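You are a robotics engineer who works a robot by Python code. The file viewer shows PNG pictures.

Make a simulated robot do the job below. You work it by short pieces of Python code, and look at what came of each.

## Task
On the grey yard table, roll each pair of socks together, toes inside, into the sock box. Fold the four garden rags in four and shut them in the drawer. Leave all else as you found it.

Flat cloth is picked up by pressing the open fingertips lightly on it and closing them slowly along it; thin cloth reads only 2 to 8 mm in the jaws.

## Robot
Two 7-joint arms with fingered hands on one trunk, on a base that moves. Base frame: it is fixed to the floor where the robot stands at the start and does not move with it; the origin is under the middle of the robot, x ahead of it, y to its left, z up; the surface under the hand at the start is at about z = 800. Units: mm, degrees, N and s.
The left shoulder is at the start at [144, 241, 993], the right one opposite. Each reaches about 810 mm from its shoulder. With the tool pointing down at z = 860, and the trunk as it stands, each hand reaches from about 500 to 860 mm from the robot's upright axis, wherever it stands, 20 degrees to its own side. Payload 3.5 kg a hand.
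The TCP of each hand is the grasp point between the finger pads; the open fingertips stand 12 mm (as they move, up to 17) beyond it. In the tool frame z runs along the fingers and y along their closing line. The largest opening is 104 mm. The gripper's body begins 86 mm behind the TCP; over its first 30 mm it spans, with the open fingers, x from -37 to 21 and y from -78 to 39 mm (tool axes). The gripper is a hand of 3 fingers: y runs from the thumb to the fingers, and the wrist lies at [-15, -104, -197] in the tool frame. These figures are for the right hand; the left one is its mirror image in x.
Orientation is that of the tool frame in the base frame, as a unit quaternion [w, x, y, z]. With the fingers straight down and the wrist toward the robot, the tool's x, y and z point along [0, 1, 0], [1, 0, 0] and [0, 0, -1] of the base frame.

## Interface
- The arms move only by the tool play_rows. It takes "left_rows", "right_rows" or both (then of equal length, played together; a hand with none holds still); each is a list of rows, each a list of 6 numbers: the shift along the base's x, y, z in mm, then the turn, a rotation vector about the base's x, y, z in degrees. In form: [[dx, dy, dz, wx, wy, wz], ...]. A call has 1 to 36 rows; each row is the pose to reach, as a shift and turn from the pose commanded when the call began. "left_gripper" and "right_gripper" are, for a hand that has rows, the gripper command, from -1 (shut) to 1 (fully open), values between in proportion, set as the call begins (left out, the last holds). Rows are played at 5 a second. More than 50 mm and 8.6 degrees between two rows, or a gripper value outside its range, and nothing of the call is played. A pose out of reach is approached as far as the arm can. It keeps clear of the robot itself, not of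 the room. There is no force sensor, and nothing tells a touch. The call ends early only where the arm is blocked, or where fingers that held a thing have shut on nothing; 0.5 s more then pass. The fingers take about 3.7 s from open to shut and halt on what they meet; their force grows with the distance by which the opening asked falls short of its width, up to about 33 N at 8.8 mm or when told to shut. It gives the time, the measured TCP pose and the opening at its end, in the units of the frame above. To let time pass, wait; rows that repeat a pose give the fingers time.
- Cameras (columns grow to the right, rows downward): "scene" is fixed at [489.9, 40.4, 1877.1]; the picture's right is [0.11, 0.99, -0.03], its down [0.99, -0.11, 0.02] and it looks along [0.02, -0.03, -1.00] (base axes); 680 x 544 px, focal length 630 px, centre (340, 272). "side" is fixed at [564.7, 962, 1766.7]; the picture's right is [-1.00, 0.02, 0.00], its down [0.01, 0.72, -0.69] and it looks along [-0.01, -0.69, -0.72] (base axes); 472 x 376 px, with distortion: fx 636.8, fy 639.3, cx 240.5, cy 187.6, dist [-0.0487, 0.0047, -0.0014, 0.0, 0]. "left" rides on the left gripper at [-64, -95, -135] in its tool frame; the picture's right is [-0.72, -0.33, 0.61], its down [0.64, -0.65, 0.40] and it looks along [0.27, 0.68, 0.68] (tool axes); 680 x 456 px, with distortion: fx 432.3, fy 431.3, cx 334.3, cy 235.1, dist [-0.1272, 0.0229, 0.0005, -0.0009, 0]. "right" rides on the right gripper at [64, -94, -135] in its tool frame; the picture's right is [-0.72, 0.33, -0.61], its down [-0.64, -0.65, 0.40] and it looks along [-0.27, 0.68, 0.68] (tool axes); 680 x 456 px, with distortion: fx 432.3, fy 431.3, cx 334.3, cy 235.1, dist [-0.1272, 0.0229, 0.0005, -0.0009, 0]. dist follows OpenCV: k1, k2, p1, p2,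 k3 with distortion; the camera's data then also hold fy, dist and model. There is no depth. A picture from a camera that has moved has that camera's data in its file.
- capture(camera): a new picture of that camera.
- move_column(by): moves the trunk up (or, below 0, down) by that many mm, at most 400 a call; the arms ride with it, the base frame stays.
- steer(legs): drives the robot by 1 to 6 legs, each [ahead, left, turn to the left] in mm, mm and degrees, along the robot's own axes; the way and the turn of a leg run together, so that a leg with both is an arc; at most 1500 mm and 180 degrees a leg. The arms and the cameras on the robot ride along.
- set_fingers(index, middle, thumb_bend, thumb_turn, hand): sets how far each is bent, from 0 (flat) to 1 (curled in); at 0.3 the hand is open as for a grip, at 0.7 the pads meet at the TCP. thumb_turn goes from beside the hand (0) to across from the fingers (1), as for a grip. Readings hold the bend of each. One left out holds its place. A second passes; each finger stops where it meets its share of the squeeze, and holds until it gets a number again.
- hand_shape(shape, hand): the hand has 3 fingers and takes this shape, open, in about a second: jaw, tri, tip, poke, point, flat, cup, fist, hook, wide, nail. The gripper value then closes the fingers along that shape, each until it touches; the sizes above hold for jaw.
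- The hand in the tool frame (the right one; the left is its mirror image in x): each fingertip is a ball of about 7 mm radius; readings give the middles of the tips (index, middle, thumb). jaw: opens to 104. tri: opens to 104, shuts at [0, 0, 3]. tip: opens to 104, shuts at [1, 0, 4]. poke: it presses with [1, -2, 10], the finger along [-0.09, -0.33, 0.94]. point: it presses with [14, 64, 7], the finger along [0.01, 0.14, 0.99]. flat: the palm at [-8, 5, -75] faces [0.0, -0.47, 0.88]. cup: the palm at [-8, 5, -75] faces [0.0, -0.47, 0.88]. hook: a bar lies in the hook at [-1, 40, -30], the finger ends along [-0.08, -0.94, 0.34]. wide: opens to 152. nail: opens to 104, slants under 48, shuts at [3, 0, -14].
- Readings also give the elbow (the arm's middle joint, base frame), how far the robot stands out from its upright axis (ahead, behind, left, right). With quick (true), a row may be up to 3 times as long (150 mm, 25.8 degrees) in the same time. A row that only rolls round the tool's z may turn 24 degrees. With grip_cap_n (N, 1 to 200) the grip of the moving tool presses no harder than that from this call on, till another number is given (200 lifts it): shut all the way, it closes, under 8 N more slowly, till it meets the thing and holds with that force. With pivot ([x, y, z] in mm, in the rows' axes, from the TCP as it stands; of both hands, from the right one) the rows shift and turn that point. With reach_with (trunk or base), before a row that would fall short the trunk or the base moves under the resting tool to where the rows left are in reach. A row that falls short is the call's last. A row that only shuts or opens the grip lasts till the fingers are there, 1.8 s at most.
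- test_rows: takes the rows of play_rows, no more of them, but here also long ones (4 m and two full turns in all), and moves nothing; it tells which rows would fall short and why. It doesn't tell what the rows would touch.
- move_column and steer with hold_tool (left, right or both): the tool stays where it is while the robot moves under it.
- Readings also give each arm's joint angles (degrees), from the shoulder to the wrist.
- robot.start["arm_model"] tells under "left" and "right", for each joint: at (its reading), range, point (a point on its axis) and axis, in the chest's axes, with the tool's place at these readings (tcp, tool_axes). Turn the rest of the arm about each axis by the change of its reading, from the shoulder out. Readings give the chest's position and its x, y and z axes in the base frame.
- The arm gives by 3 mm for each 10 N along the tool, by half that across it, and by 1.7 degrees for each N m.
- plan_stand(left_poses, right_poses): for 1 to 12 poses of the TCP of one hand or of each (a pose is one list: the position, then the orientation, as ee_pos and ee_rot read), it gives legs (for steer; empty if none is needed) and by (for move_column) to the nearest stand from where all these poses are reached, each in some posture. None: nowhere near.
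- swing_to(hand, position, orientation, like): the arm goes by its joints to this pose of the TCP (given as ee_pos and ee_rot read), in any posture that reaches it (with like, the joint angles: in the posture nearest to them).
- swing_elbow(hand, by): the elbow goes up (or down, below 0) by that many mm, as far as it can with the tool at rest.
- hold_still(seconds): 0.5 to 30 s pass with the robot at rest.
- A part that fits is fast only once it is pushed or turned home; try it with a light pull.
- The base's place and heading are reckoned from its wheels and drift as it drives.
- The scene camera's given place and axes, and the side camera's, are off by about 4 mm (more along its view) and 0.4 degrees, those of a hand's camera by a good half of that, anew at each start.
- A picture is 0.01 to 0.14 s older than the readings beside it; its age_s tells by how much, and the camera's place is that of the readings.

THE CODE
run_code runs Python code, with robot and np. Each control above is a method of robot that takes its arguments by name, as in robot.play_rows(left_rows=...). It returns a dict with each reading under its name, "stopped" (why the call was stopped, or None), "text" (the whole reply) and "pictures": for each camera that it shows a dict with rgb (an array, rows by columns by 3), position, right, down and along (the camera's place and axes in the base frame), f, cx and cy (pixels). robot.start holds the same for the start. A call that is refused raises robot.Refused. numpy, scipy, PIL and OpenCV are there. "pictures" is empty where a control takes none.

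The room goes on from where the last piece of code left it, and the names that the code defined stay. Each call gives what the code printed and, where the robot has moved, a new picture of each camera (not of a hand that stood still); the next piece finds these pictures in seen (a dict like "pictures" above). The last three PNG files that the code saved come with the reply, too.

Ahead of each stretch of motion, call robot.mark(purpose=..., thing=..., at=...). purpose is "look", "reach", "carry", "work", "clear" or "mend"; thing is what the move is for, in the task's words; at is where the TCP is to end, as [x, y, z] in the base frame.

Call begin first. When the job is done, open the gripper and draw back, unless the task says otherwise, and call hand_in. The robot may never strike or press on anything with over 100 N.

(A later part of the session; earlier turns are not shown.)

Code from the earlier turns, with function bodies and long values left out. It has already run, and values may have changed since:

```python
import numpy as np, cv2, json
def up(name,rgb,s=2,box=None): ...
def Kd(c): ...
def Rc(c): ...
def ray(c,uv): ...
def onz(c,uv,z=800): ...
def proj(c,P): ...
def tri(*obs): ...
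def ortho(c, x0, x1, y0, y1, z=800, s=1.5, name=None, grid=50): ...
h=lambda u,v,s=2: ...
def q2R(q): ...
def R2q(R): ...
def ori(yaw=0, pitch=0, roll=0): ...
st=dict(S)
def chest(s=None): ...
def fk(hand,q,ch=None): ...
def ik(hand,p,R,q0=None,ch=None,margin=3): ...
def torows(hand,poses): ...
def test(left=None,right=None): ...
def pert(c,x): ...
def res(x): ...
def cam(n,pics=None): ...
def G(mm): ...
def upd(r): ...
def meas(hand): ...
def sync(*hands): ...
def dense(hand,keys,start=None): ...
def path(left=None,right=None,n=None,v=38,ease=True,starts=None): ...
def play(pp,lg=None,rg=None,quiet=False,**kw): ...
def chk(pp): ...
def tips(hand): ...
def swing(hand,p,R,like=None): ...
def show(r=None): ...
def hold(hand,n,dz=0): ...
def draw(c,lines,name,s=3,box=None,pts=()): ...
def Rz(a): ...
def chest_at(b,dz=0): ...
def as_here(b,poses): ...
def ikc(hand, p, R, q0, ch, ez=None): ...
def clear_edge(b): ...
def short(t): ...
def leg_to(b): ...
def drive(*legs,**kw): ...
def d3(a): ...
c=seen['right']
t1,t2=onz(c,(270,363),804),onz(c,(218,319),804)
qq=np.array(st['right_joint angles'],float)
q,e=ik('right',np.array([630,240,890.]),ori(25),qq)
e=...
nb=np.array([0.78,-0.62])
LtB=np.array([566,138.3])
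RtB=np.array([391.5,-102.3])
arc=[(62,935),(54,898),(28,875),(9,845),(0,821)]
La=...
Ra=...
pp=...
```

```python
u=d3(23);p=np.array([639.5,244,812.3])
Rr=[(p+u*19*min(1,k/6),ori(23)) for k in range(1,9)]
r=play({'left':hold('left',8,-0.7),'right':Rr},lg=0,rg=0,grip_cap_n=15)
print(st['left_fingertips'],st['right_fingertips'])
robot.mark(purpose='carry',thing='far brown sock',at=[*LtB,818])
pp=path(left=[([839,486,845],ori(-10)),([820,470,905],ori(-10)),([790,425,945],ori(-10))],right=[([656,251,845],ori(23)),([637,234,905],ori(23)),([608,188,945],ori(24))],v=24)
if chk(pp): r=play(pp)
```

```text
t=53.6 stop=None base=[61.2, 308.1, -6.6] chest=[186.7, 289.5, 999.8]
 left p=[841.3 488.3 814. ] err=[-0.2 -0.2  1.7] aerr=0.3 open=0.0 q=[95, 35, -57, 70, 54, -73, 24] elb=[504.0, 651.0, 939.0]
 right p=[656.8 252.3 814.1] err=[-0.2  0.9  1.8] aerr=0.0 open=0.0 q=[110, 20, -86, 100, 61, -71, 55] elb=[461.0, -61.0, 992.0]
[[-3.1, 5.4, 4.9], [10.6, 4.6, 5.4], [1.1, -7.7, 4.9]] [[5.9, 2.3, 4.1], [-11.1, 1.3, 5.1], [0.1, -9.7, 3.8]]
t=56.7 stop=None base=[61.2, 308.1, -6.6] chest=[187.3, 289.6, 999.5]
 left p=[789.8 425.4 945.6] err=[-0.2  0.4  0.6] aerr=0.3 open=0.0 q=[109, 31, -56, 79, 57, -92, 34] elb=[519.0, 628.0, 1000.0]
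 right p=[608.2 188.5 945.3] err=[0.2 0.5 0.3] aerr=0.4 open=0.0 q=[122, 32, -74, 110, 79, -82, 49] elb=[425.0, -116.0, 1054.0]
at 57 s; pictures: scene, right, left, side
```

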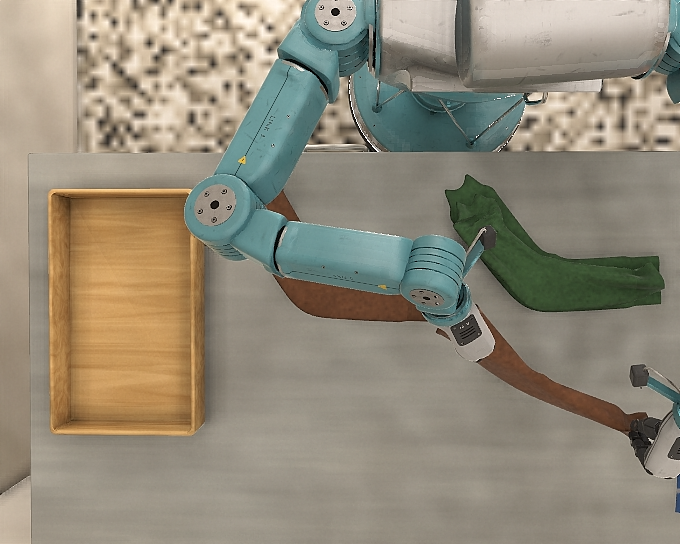

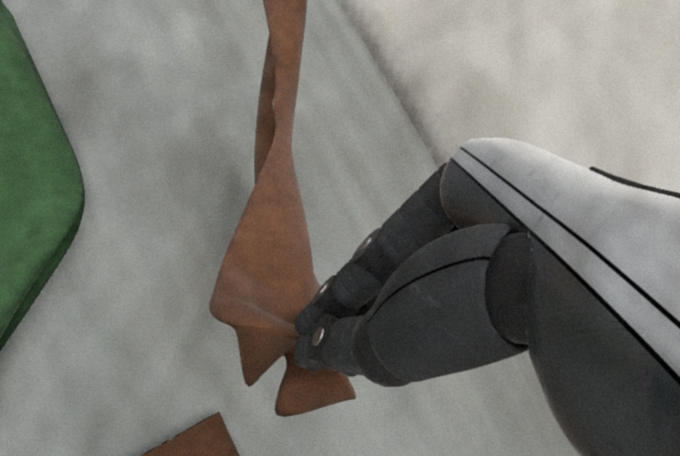

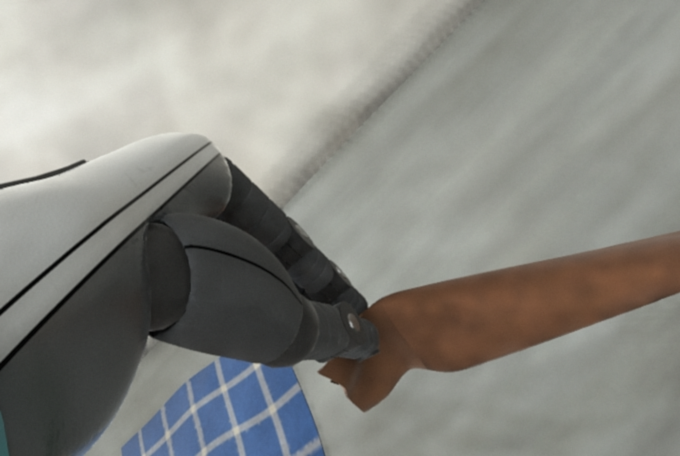

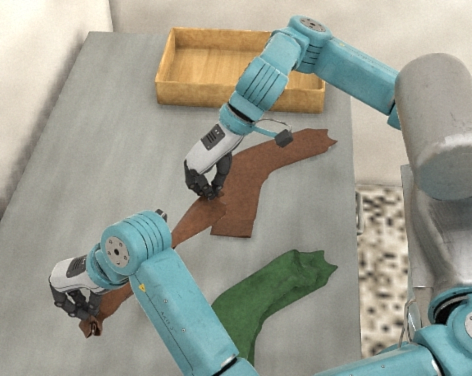

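```python
c=cam('scene')
pl,pr=meas('left')[0]-[0,0,10],meas('right')[0]-[0,0,10]
line=np.linspace(pl,pr,20);mid=(pl+pr)/2
vert=np.linspace(mid,mid-[0,0,100],6)
draw(c,[line,vert],'a.png',4,(420,290,680,480),vert)
draw(seen['right'],[line,vert],'b.png',2,(100,0,500,456),vert)
draw(cam('side'),[line,vert],'c.png',4,(40,160,280,350),vert)
```

```text
at 57 s; pictures: a.png, b.png, c.png
```

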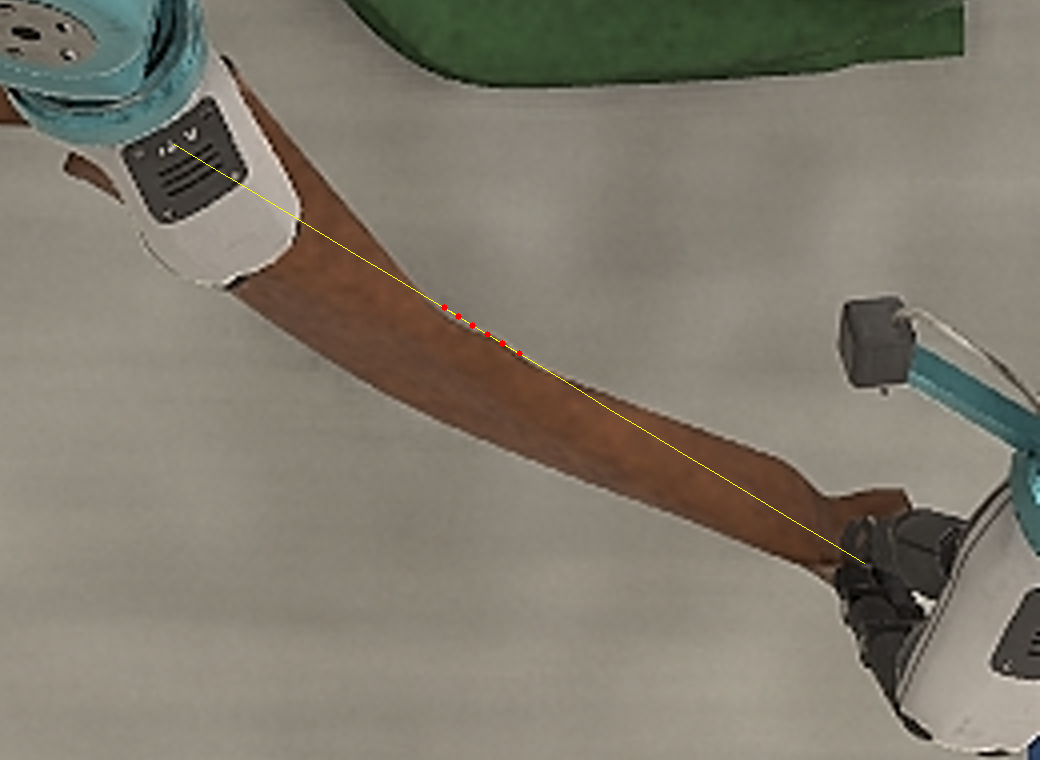

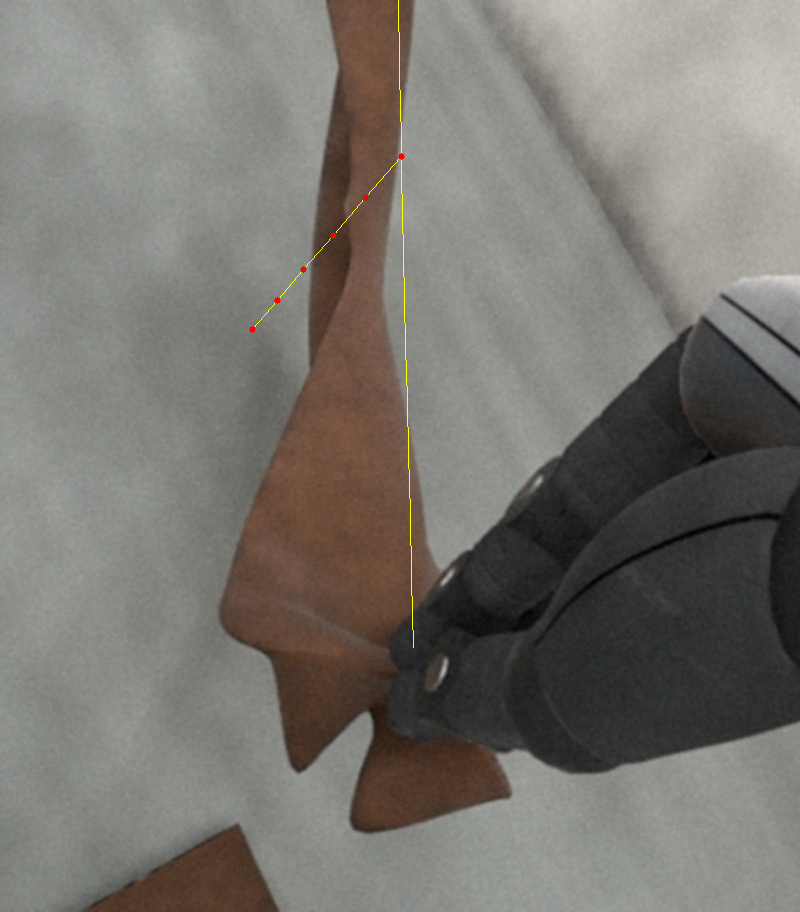

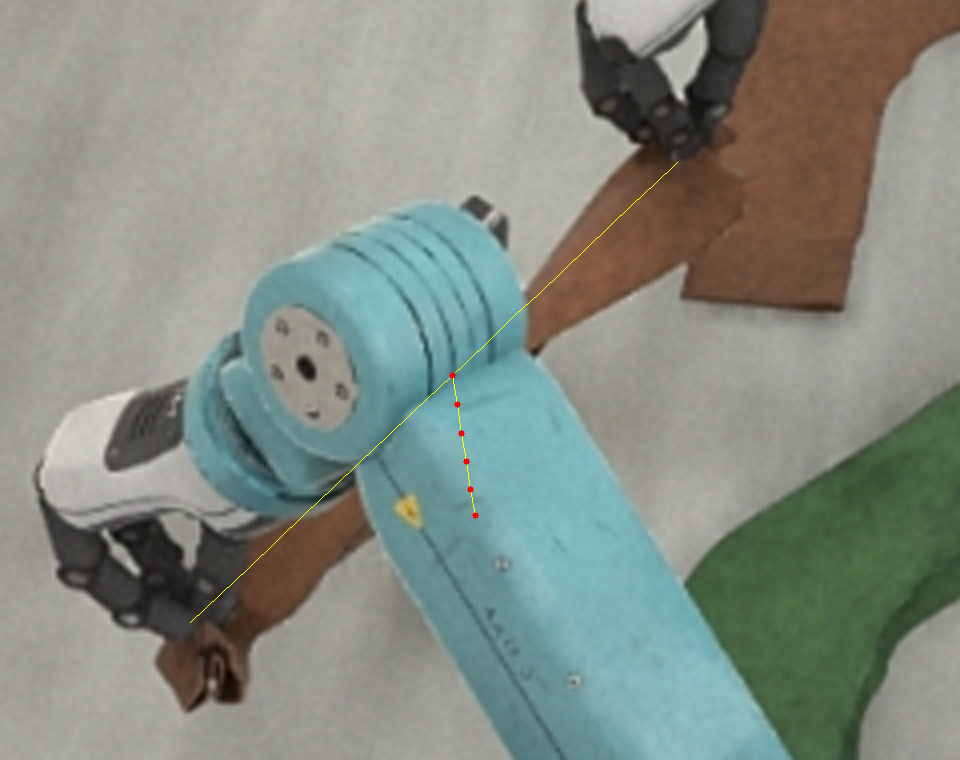

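```python
arc=[(98,945),(86,912),(62,896),(33,872),(11,843),(0,819)]
pp1=path(left=[([*(LtB+nb*o),z],ori(-8)) for o,z in arc[:1]],right=[([*(RtB+nb*o),z],ori(25)) for o,z in arc[:1]],v=36)
s0={k:v[-1] for k,v in pp1.items()}
pp2=path(left=[([*(LtB+nb*o),z],ori(-8)) for o,z in arc[1:]],right=[([*(RtB+nb*o),z],ori(25)) for o,z in arc[1:]],v=16,starts=s0)
def cat(*pps): return {k:sum([p[k] for p in pps],[]) for k in pps[0]}
pp=cat(pp1,pp2)
if chk(pp): r=play(pp)
```

```text
t=62.4 stop=None base=[61.2, 308.1, -6.6] chest=[186.8, 289.7, 1000.5]
 left p=[566.  139.  819.5] err=[0.  0.7 0.5] aerr=0.1 open=0.0 q=[118, -4, -92, 97, 60, -93, 100] elb=[521.0, 442.0, 1031.0]
 right p=[ 391.3 -101.9  819.2] err=[-0.2  0.4  0.2] aerr=0.1 open=0.0 q=[111, 118, -84, 142, 100, -57, -9] elb=[29.0, -215.0, 995.0]
at 62 s; pictures: scene, right, left, side
```

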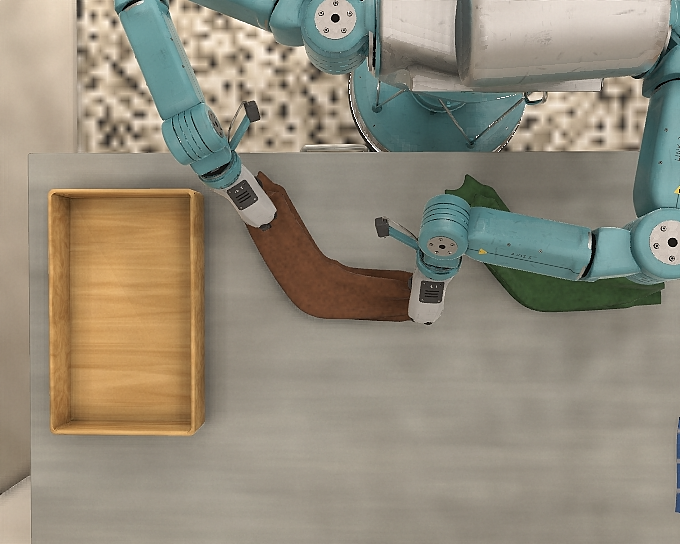

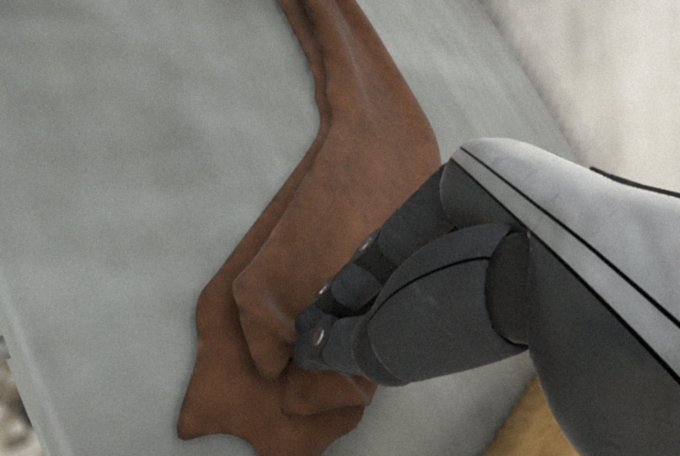

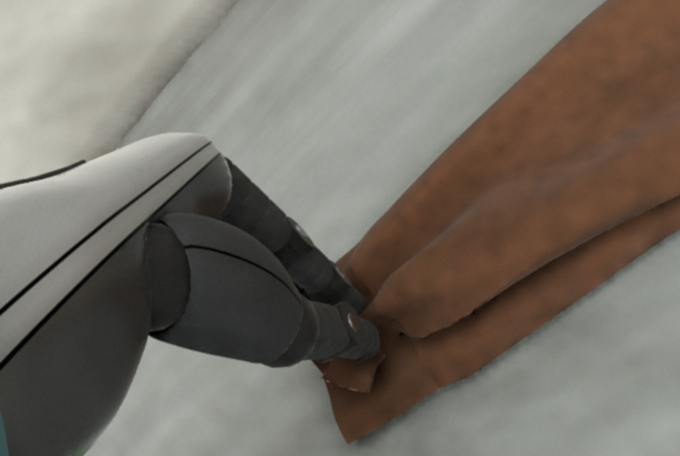

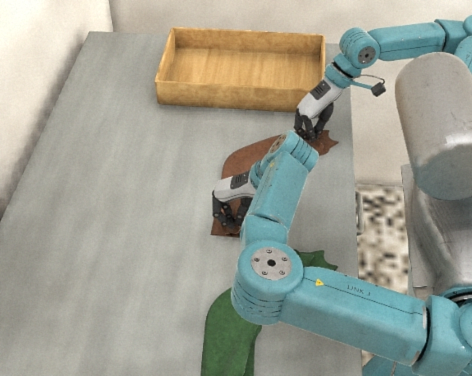

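```python
u=d3(25);p=np.array([*RtB,817.])
Rr=[(p,ori(25))]+[(p-u*19*k/6,ori(25)) for k in range(1,7)]
Ll=[(np.array([*LtB,817.]),ori(-8))]*7
pp={'left':Ll,'right':Rr}
robot.mark(purpose='clear',thing='brown socks',at=[*LtB,817])
if chk(pp): r=play(pp,lg=36,rg=34)
```

```text
t=64.2 stop=None base=[61.2, 308.1, -6.6] chest=[186.8, 289.7, 1000.5]
 left p=[566.  139.1 817.5] err=[0.  0.8 0.5] aerr=0.2 open=35.8 q=[118, -4, -92, 97, 60, -93, 100] elb=[521.0, 442.0, 1030.0]
 right p=[ 374.  -109.9  817.4] err=[-0.3  0.4  0.4] aerr=0.1 open=33.9 q=[111, 123, -85, 142, 103, -58, -14] elb=[9.0, -202.0, 994.0]
at 64 s; pictures: scene, right, left, side
```

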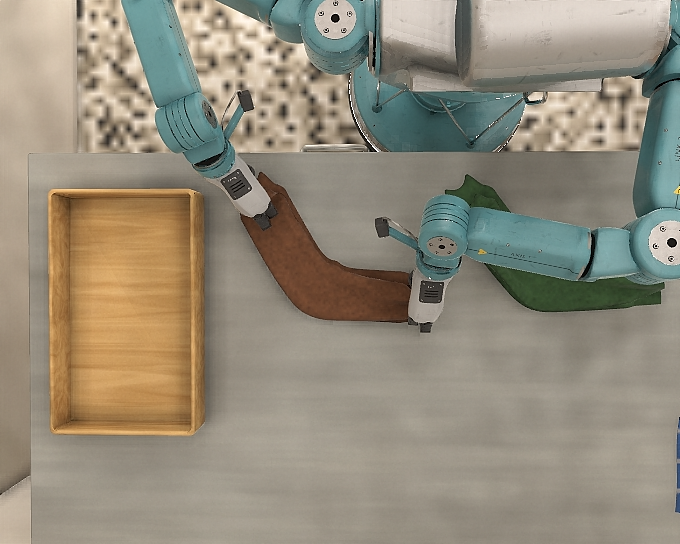

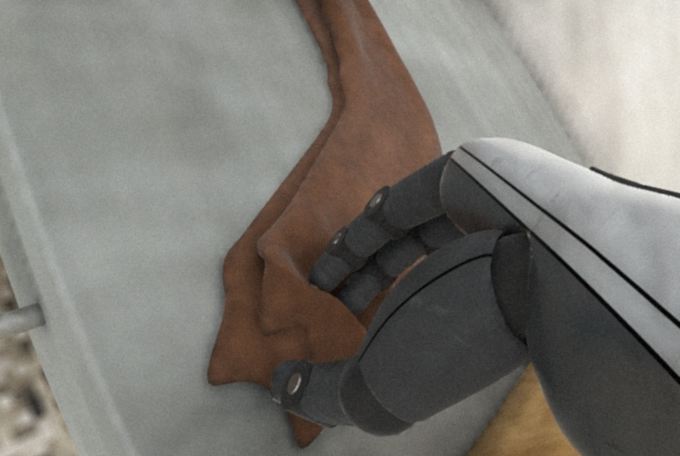

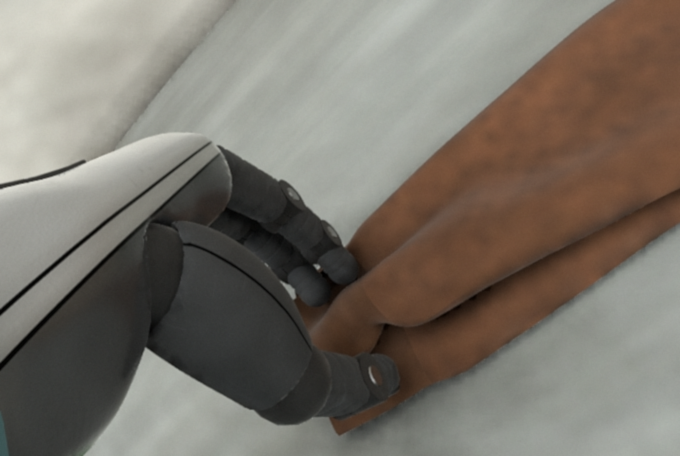

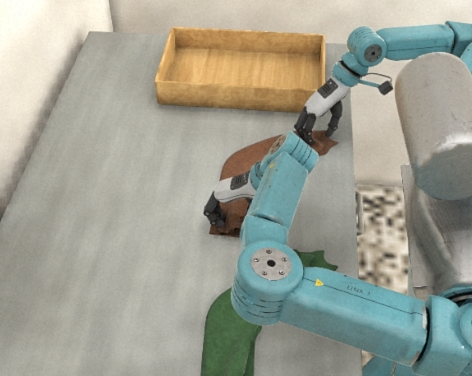

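```python
up('a.png',seen['right']['rgb'],3,(150,150,480,456))
O=np.array([336.6,-128,0]);u=d3(25)
def sp(s,z,o=O,uu=u): return o+uu*s+[0,0,z]
for keys in ([(sp(62,815),ori(25,0)),(sp(75,835),ori(25,-30)),(sp(92,833),ori(25,-70))],
             [(sp(75,850),ori(25,0)),(sp(80,822),ori(25,45)),(sp(105,840),ori(25,-10)),(sp(130,840),ori(25,-70))],
             [(sp(75,850),ori(25,0)),(sp(170,830),ori(35,45)),(sp(200,850),ori(45,-10)),([540,-20,850],ori(55,-70))],
             [(sp(75,850),ori(25,0)),([540,-20,880],ori(70,0)),([545,0,835],ori(75,40)),([550,40,850],ori(80,-10)),([555,80,850],ori(82,-70))]):
    pp=path(right=keys);print(chk(pp))
    q=np.array(st['right_joint angles'],float)
    for p,R in keys:
        q,e=ik('right',np.array(p,float),R,q);pts=fk('right',q)[2];print('  ',q.round().astype(int),round(e),pts[3].round(),pts[5].round())
```

```text
True
   [ 134  118 -101  141   96  -68   -8] 3 [  41. -217.  942.] [ 307. -163. 1012.]
   [124  87 -90 131  98 -93  13] 0 [ 187. -254. 1004.] [ 418. -107. 1058.]
   [ 132   54 -118  106  109 -109   17] 0 [ 340. -200. 1055.] [562. -40. 999.]
True
   [112 114 -78 140 103 -62  -4] 0 [  51. -226.  997.] [ 316. -154. 1047.]
   [ 130  142 -121  136  144  -34  -81] 0 [ -49. -132.  906.] [ 222. -198.  888.]
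   [ 88  99 -56 136  98 -69   7] 0 [ 127. -249. 1018.] [ 376. -126. 1052.]
   [ 128   48 -112   98  109 -112   16] 0 [ 369. -180. 1049.] [ 596.  -24. 1006.]
True
   [112 114 -78 140 103 -62  -4] 0 [  51. -226.  997.] [ 316. -154. 1047.]
   [ 140  119 -131  130  145  -26  -77] 0 [  46. -212.  914.] [ 325. -191.  896.]
   [ 143   75 -113  119  105  -67   -9] 0 [ 240. -244. 1040.] [ 480. -103. 1062.]
   [ 137   22 -127   86  112 -100  -10] 0 [ 432.  -72. 1107.] [ 638.   94. 1016.]
right hand would fall short: row 26, 27, 28, 29 (row 26: the arm would meet the other arm; short by 3.0 mm and 5.0 degrees; the last pose is in reach with the trunk moved by -50.0 mm; with reach_with the robot looks for a place from which the rows are in reach)
right fingertips at the last pose, as now bent (base frame): [[550.0, 85.0, 826.0], [567.0, 83.0, 826.0], [553.0, 69.0, 872.0]]
False
   [112 114 -78 140 103 -62  -4] 0 [  51. -226.  997.] [ 316. -154. 1047.]
   [115  70 -80 107 119 -74 -39] 0 [ 273. -239. 1009.] [ 518. -123. 1077.]
   [ 53  71 -34  99 148 -64 -80] 0 [ 228. -238.  911.] [ 506. -204.  919.]
   [102  54 -67 108 105 -85 -32] 0 [ 348. -202.  978.] [ 553.  -30. 1062.]
   [ 128   11 -108   90   99 -108  -14] 0 [ 463.  -16. 1075.] [ 591.  226. 1016.]
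at 64 s; pictures: scene, side, a.png
```

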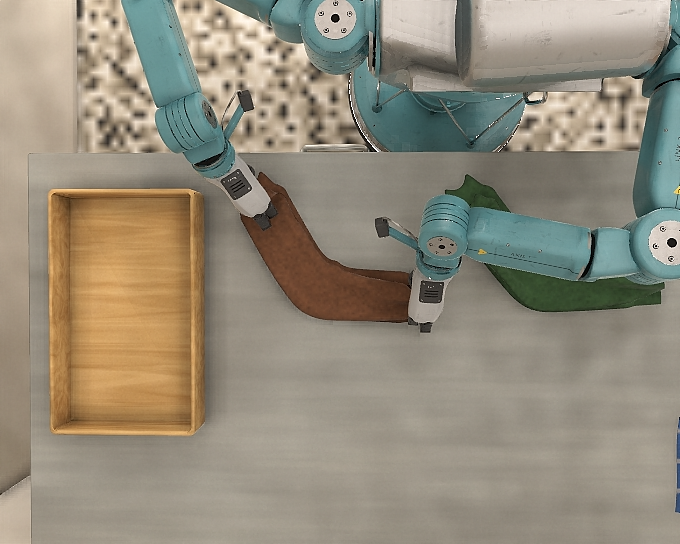

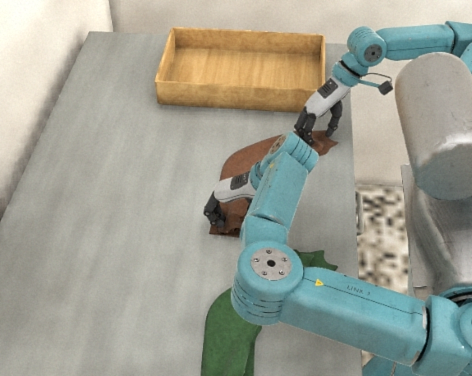

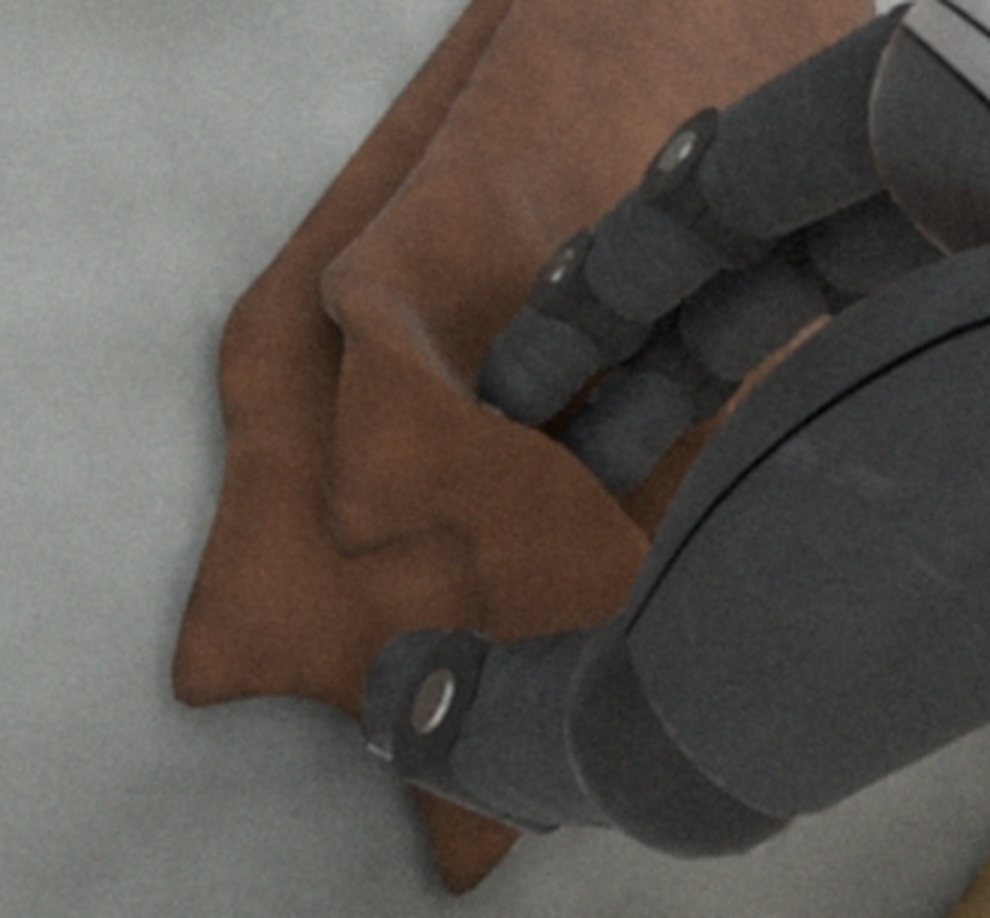

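```python
p=sp(41.5,814.6)
Rr=[(p,ori(25,4))]*2
Lp=path(left=[([567,141,860],ori(-8)),([610,330,930],ori(-8)),([640,600,950],ori(-8))],v=40)['left']
n=len(Lp);print(n)
robot.mark(purpose='reach',thing='toes of the brown socks',at=list(sp(61,815)))
pp={'left':Lp[:3],'right':[(p,ori(25,4))]*3}
rest={'left':Lp[3:],'right':[(sp(41.5+20*min(1,k/6),814.6+0.6*min(1,k/6)),ori(25,4)) for k in range(1,n-2)]}
if chk(cat(pp,rest)):
    r=play(pp);r=play(rest,rg=0);print(tips('right').round(1))
up('a.png',robot.capture(camera='right')['pictures']['right']['rgb'],3,(150,150,480,456))
```

```text
16
t=65.3 stop=None base=[61.2, 308.1, -6.6] chest=[187.0, 289.5, 1000.2]
 left p=[572.8 162.4 884.5] err=[ 0.1  0.8 -0.1] aerr=0.1 open=35.8 q=[126, 0, -88, 99, 70, -94, 96] elb=[518.0, 468.0, 1078.0]
 right p=[ 374.5 -110.2  815. ] err=[0.3 0.3 0.4] aerr=0.3 open=33.6 q=[112, 126, -88, 142, 104, -54, -19] elb=[-5.0, -192.0, 989.0]
t=69.0 stop=None base=[61.2, 308.1, -6.6] chest=[187.1, 289.7, 999.9]
 left p=[639.8 599.5 949.7] err=[-0.2 -0.5 -0.3] aerr=0.1 open=35.8 q=[128, 77, -79, 116, 84, -85, 38] elb=[354.1, 802.0, 1028.0]
 right p=[ 392.1 -101.4  815.9] err=[-0.2  0.6  0.7] aerr=0.3 open=0.0 q=[111, 122, -87, 142, 101, -52, -14] elb=[15.0, -206.0, 992.0]
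[[ 388.7  -99.9  813.2]
 [ 398.8 -109.8  812.1]
 [ 387.8 -107.   812.4]]
at 69 s; pictures: scene, right, left, side, a.png
```

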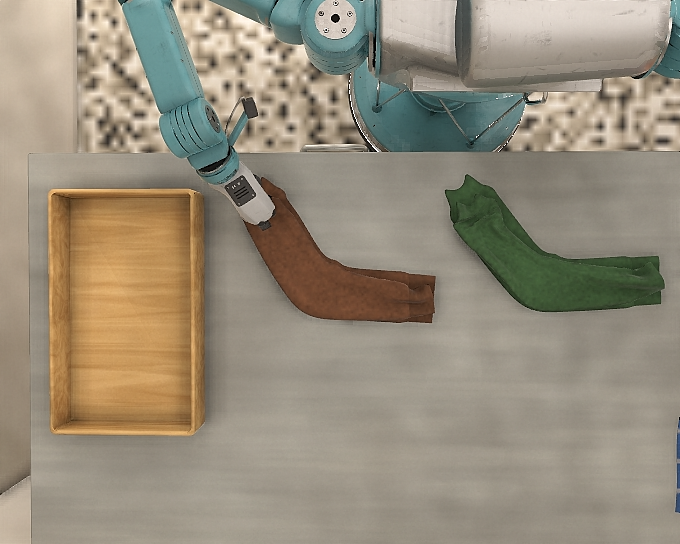

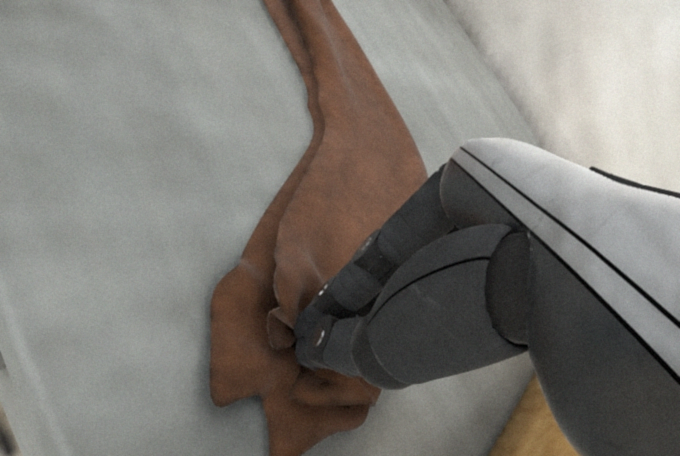

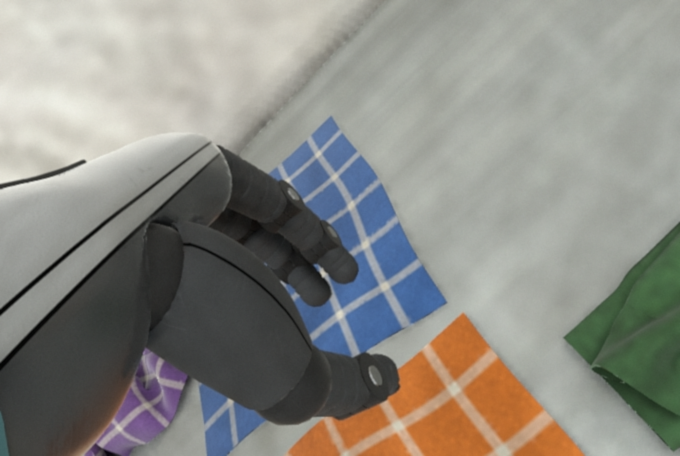

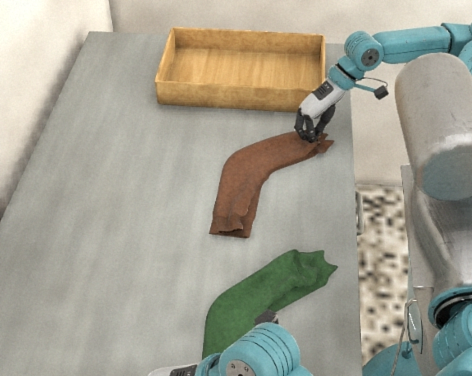

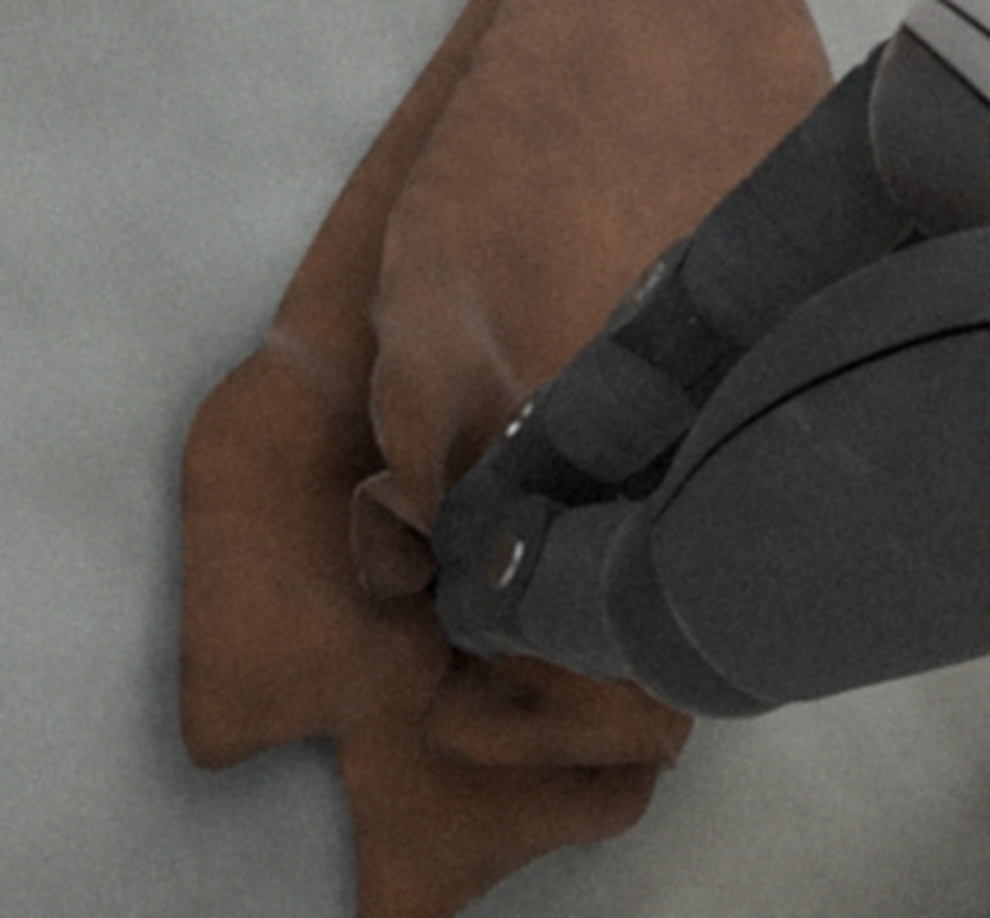

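```python
robot.mark(purpose='mend',thing='toes of the brown socks',at=list(sp(42,813)))
Rr=[(sp(61.5-19*min(1,k/7),816+6*min(1,k/2)),ori(25,4)) for k in range(1,9)]+[(sp(42.5,817),ori(25,5)),(sp(42.5,813.2),ori(25,5.5))]
pp={'right':Rr}
if chk(pp):
    r=play(pp,rg=46);print(tips('right').round(1))
up('a.png',robot.capture(camera='right')['pictures']['right']['rgb'],3,(150,150,480,456))
```

```text
t=71.4 stop=None base=[61.2, 308.1, -6.6] chest=[186.4, 290.0, 1001.3]
 left p=[639.7 599.6 949.8] err=[-0.3 -0.4 -0.2] aerr=0.1 open=35.8 q=[128, 77, -79, 116, 84, -84, 38] elb=[354.0, 802.0, 1029.0]
 right p=[ 375.3 -109.5  815. ] err=[0.2 0.5 1.8] aerr=0.4 open=45.9 q=[114, 127, -90, 142, 104, -53, -20] elb=[-8.0, -191.0, 985.0]
[[ 400.1  -91.9  813.7]
 [ 407.1 -106.4  814.1]
 [ 347.9 -122.1  809.3]]
at 71 s; pictures: scene, right, side, a.png
```

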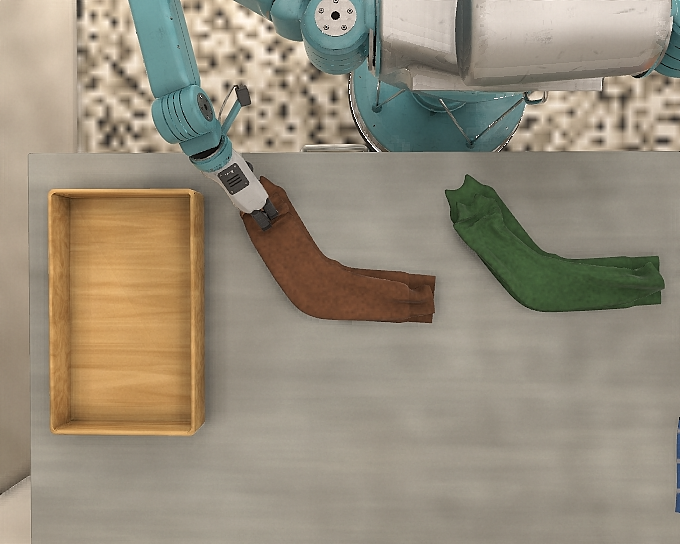

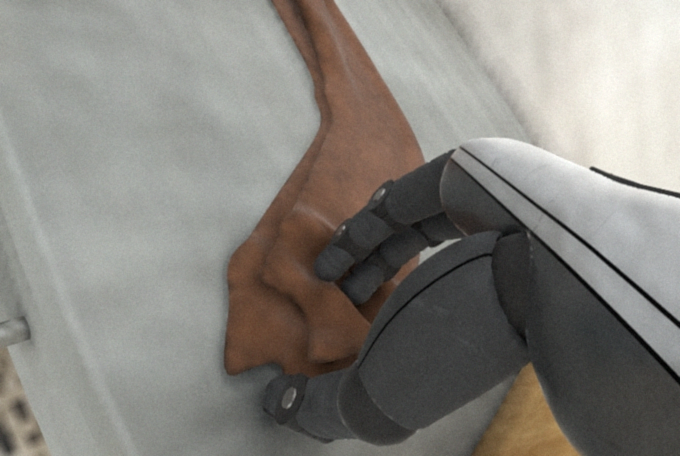

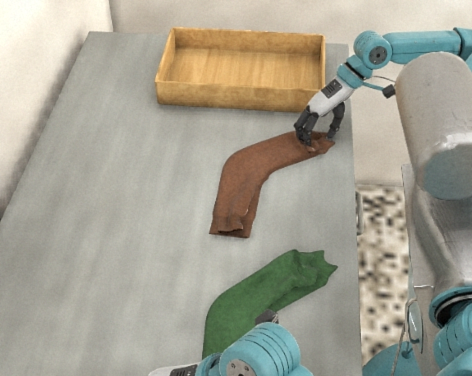

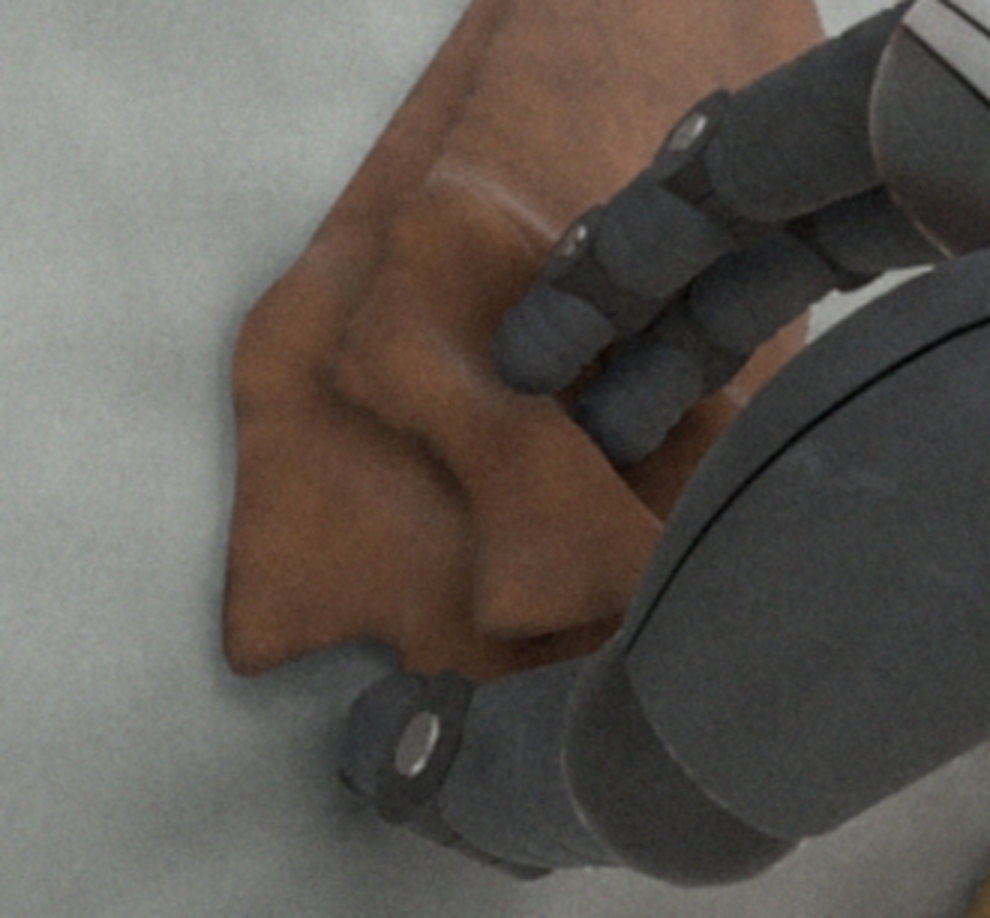

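```python
Rr=[]
for k in range(1,11):
    op=max(4,46-5.6*(k-0.5));hg=op/2+7.5
    pt=min(20,np.degrees(np.arcsin(3.7/hg)))
    Rr.append((sp(42.5+(46-op)/2,813.0),ori(25,pt)))
pp={'right':Rr}
if chk(pp):
    r=play(pp,rg=0);print(tips('right').round(1),st['right_fingertips'])
up('a.png',robot.capture(camera='right')['pictures']['right']['rgb'],3,(150,150,480,456))
up('b.png',robot.capture(camera='side')['pictures']['side']['rgb'],6,(240,90,380,200))
```

```text
t=73.8 stop=None base=[61.2, 308.1, -6.6] chest=[185.9, 290.0, 1001.3]
 left p=[639.3 599.6 950.5] err=[-0.7 -0.4  0.5] aerr=0.1 open=35.8 q=[128, 77, -79, 116, 84, -84, 38] elb=[354.0, 802.0, 1029.0]
 right p=[ 393.2 -100.8  816.7] err=[-1.   0.4  3.7] aerr=0.4 open=0.0 q=[120, 133, -101, 142, 111, -41, -34] elb=[-29.0, -169.0, 958.0]
[[ 390.6  -93.1  813.8]
 [ 402.7 -108.2  812.9]
 [ 383.3 -105.7  809.5]] [[8.1, -0.1, 3.0], [-10.7, 3.9, 5.5], [-0.3, -12.8, 3.1]]
at 74 s; pictures: scene, right, side, a.png, b.png
```

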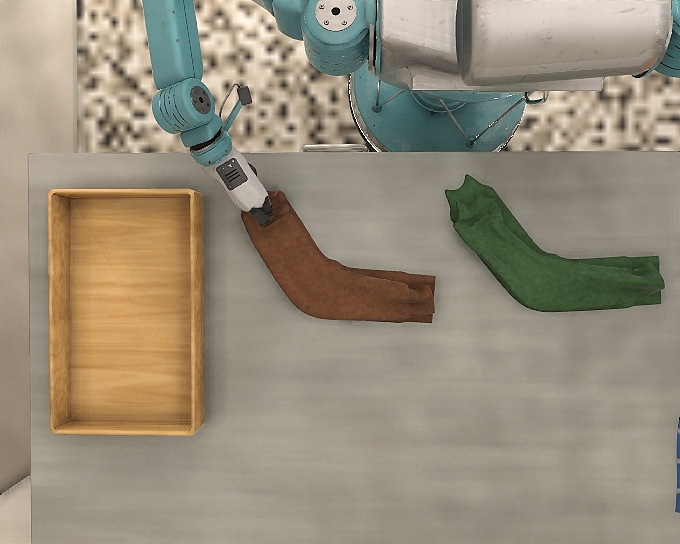

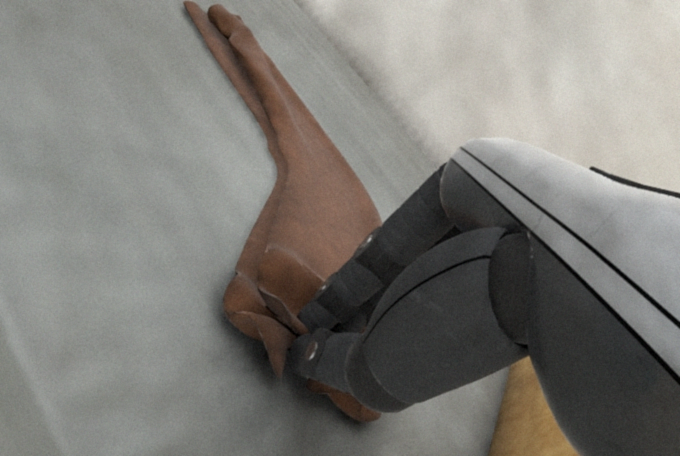

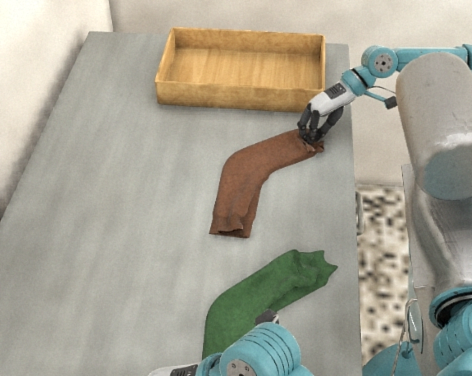

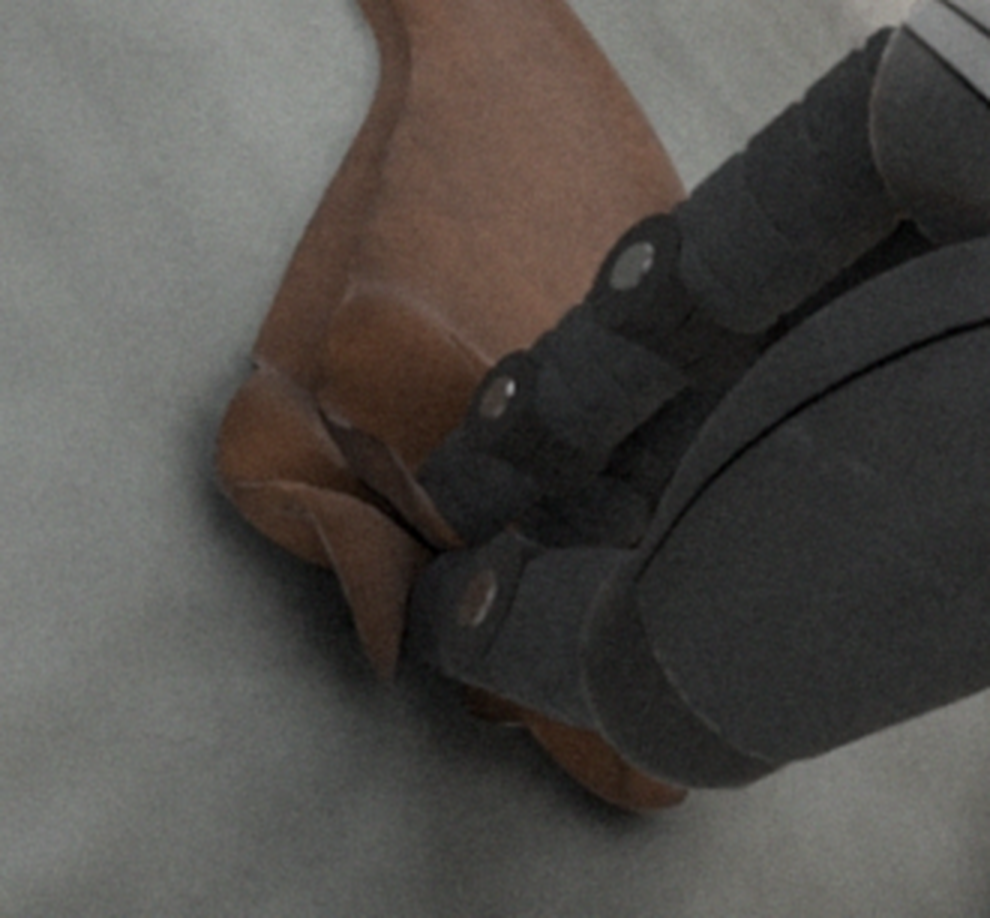

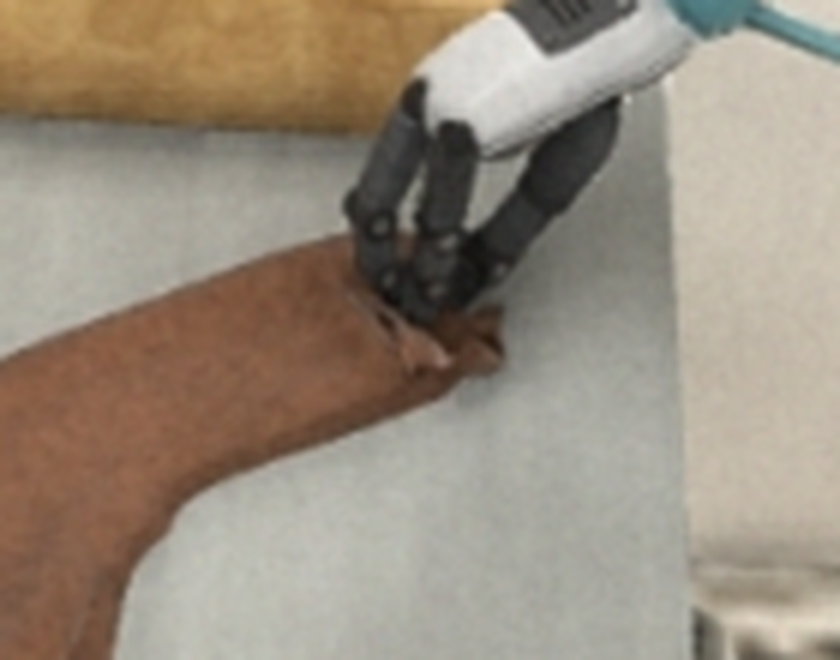

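```python
robot.mark(purpose='work',thing='roll the brown socks',at=list(sp(118,829)))
pp=path(right=[(sp(68,828),ori(25,8)),(sp(82,842),ori(25,-15)),(sp(102,842),ori(25,-38)),(sp(118,829),ori(25,-52))],v=30)
print(len(pp['right']))
def views(sbox=(220,90,380,220),rbox=(130,120,480,456),obox=None):
    up('a.png',robot.capture(camera='right')['pictures']['right']['rgb'],2.5,rbox)
    up('b.png',robot.capture(camera='side')['pictures']['side']['rgb'],6,sbox)
    if obox: ortho(cam('scene',robot.capture(camera='scene')['pictures']),*obox,815,2.6,'c.png')
if chk(pp):
    r=play(pp);print(tips('right').round(1),st['right_fingertips'])
views()
```

```text
15
t=77.7 stop=None base=[61.1, 308.1, -6.6] chest=[187.3, 289.6, 999.4]
 left p=[639.8 599.2 949.7] err=[-0.2 -0.8 -0.3] aerr=0.2 open=35.8 q=[128, 77, -79, 116, 84, -85, 38] elb=[354.0, 802.0, 1027.0]
 right p=[443.3 -77.5 828.8] err=[-0.2  0.6 -0.2] aerr=0.2 open=0.0 q=[111, 62, -83, 113, 98, -111, 20] elb=[313.0, -223.0, 997.0]
[[439.  -73.8 828.2]
 [445.5 -86.8 826.4]
 [434.1 -82.1 837. ]] [[5.2, -1.0, 2.2], [-9.4, 0.7, 3.0], [-0.3, -12.8, 3.1]]
at 78 s; pictures: scene, right, side, a.png, b.png
```

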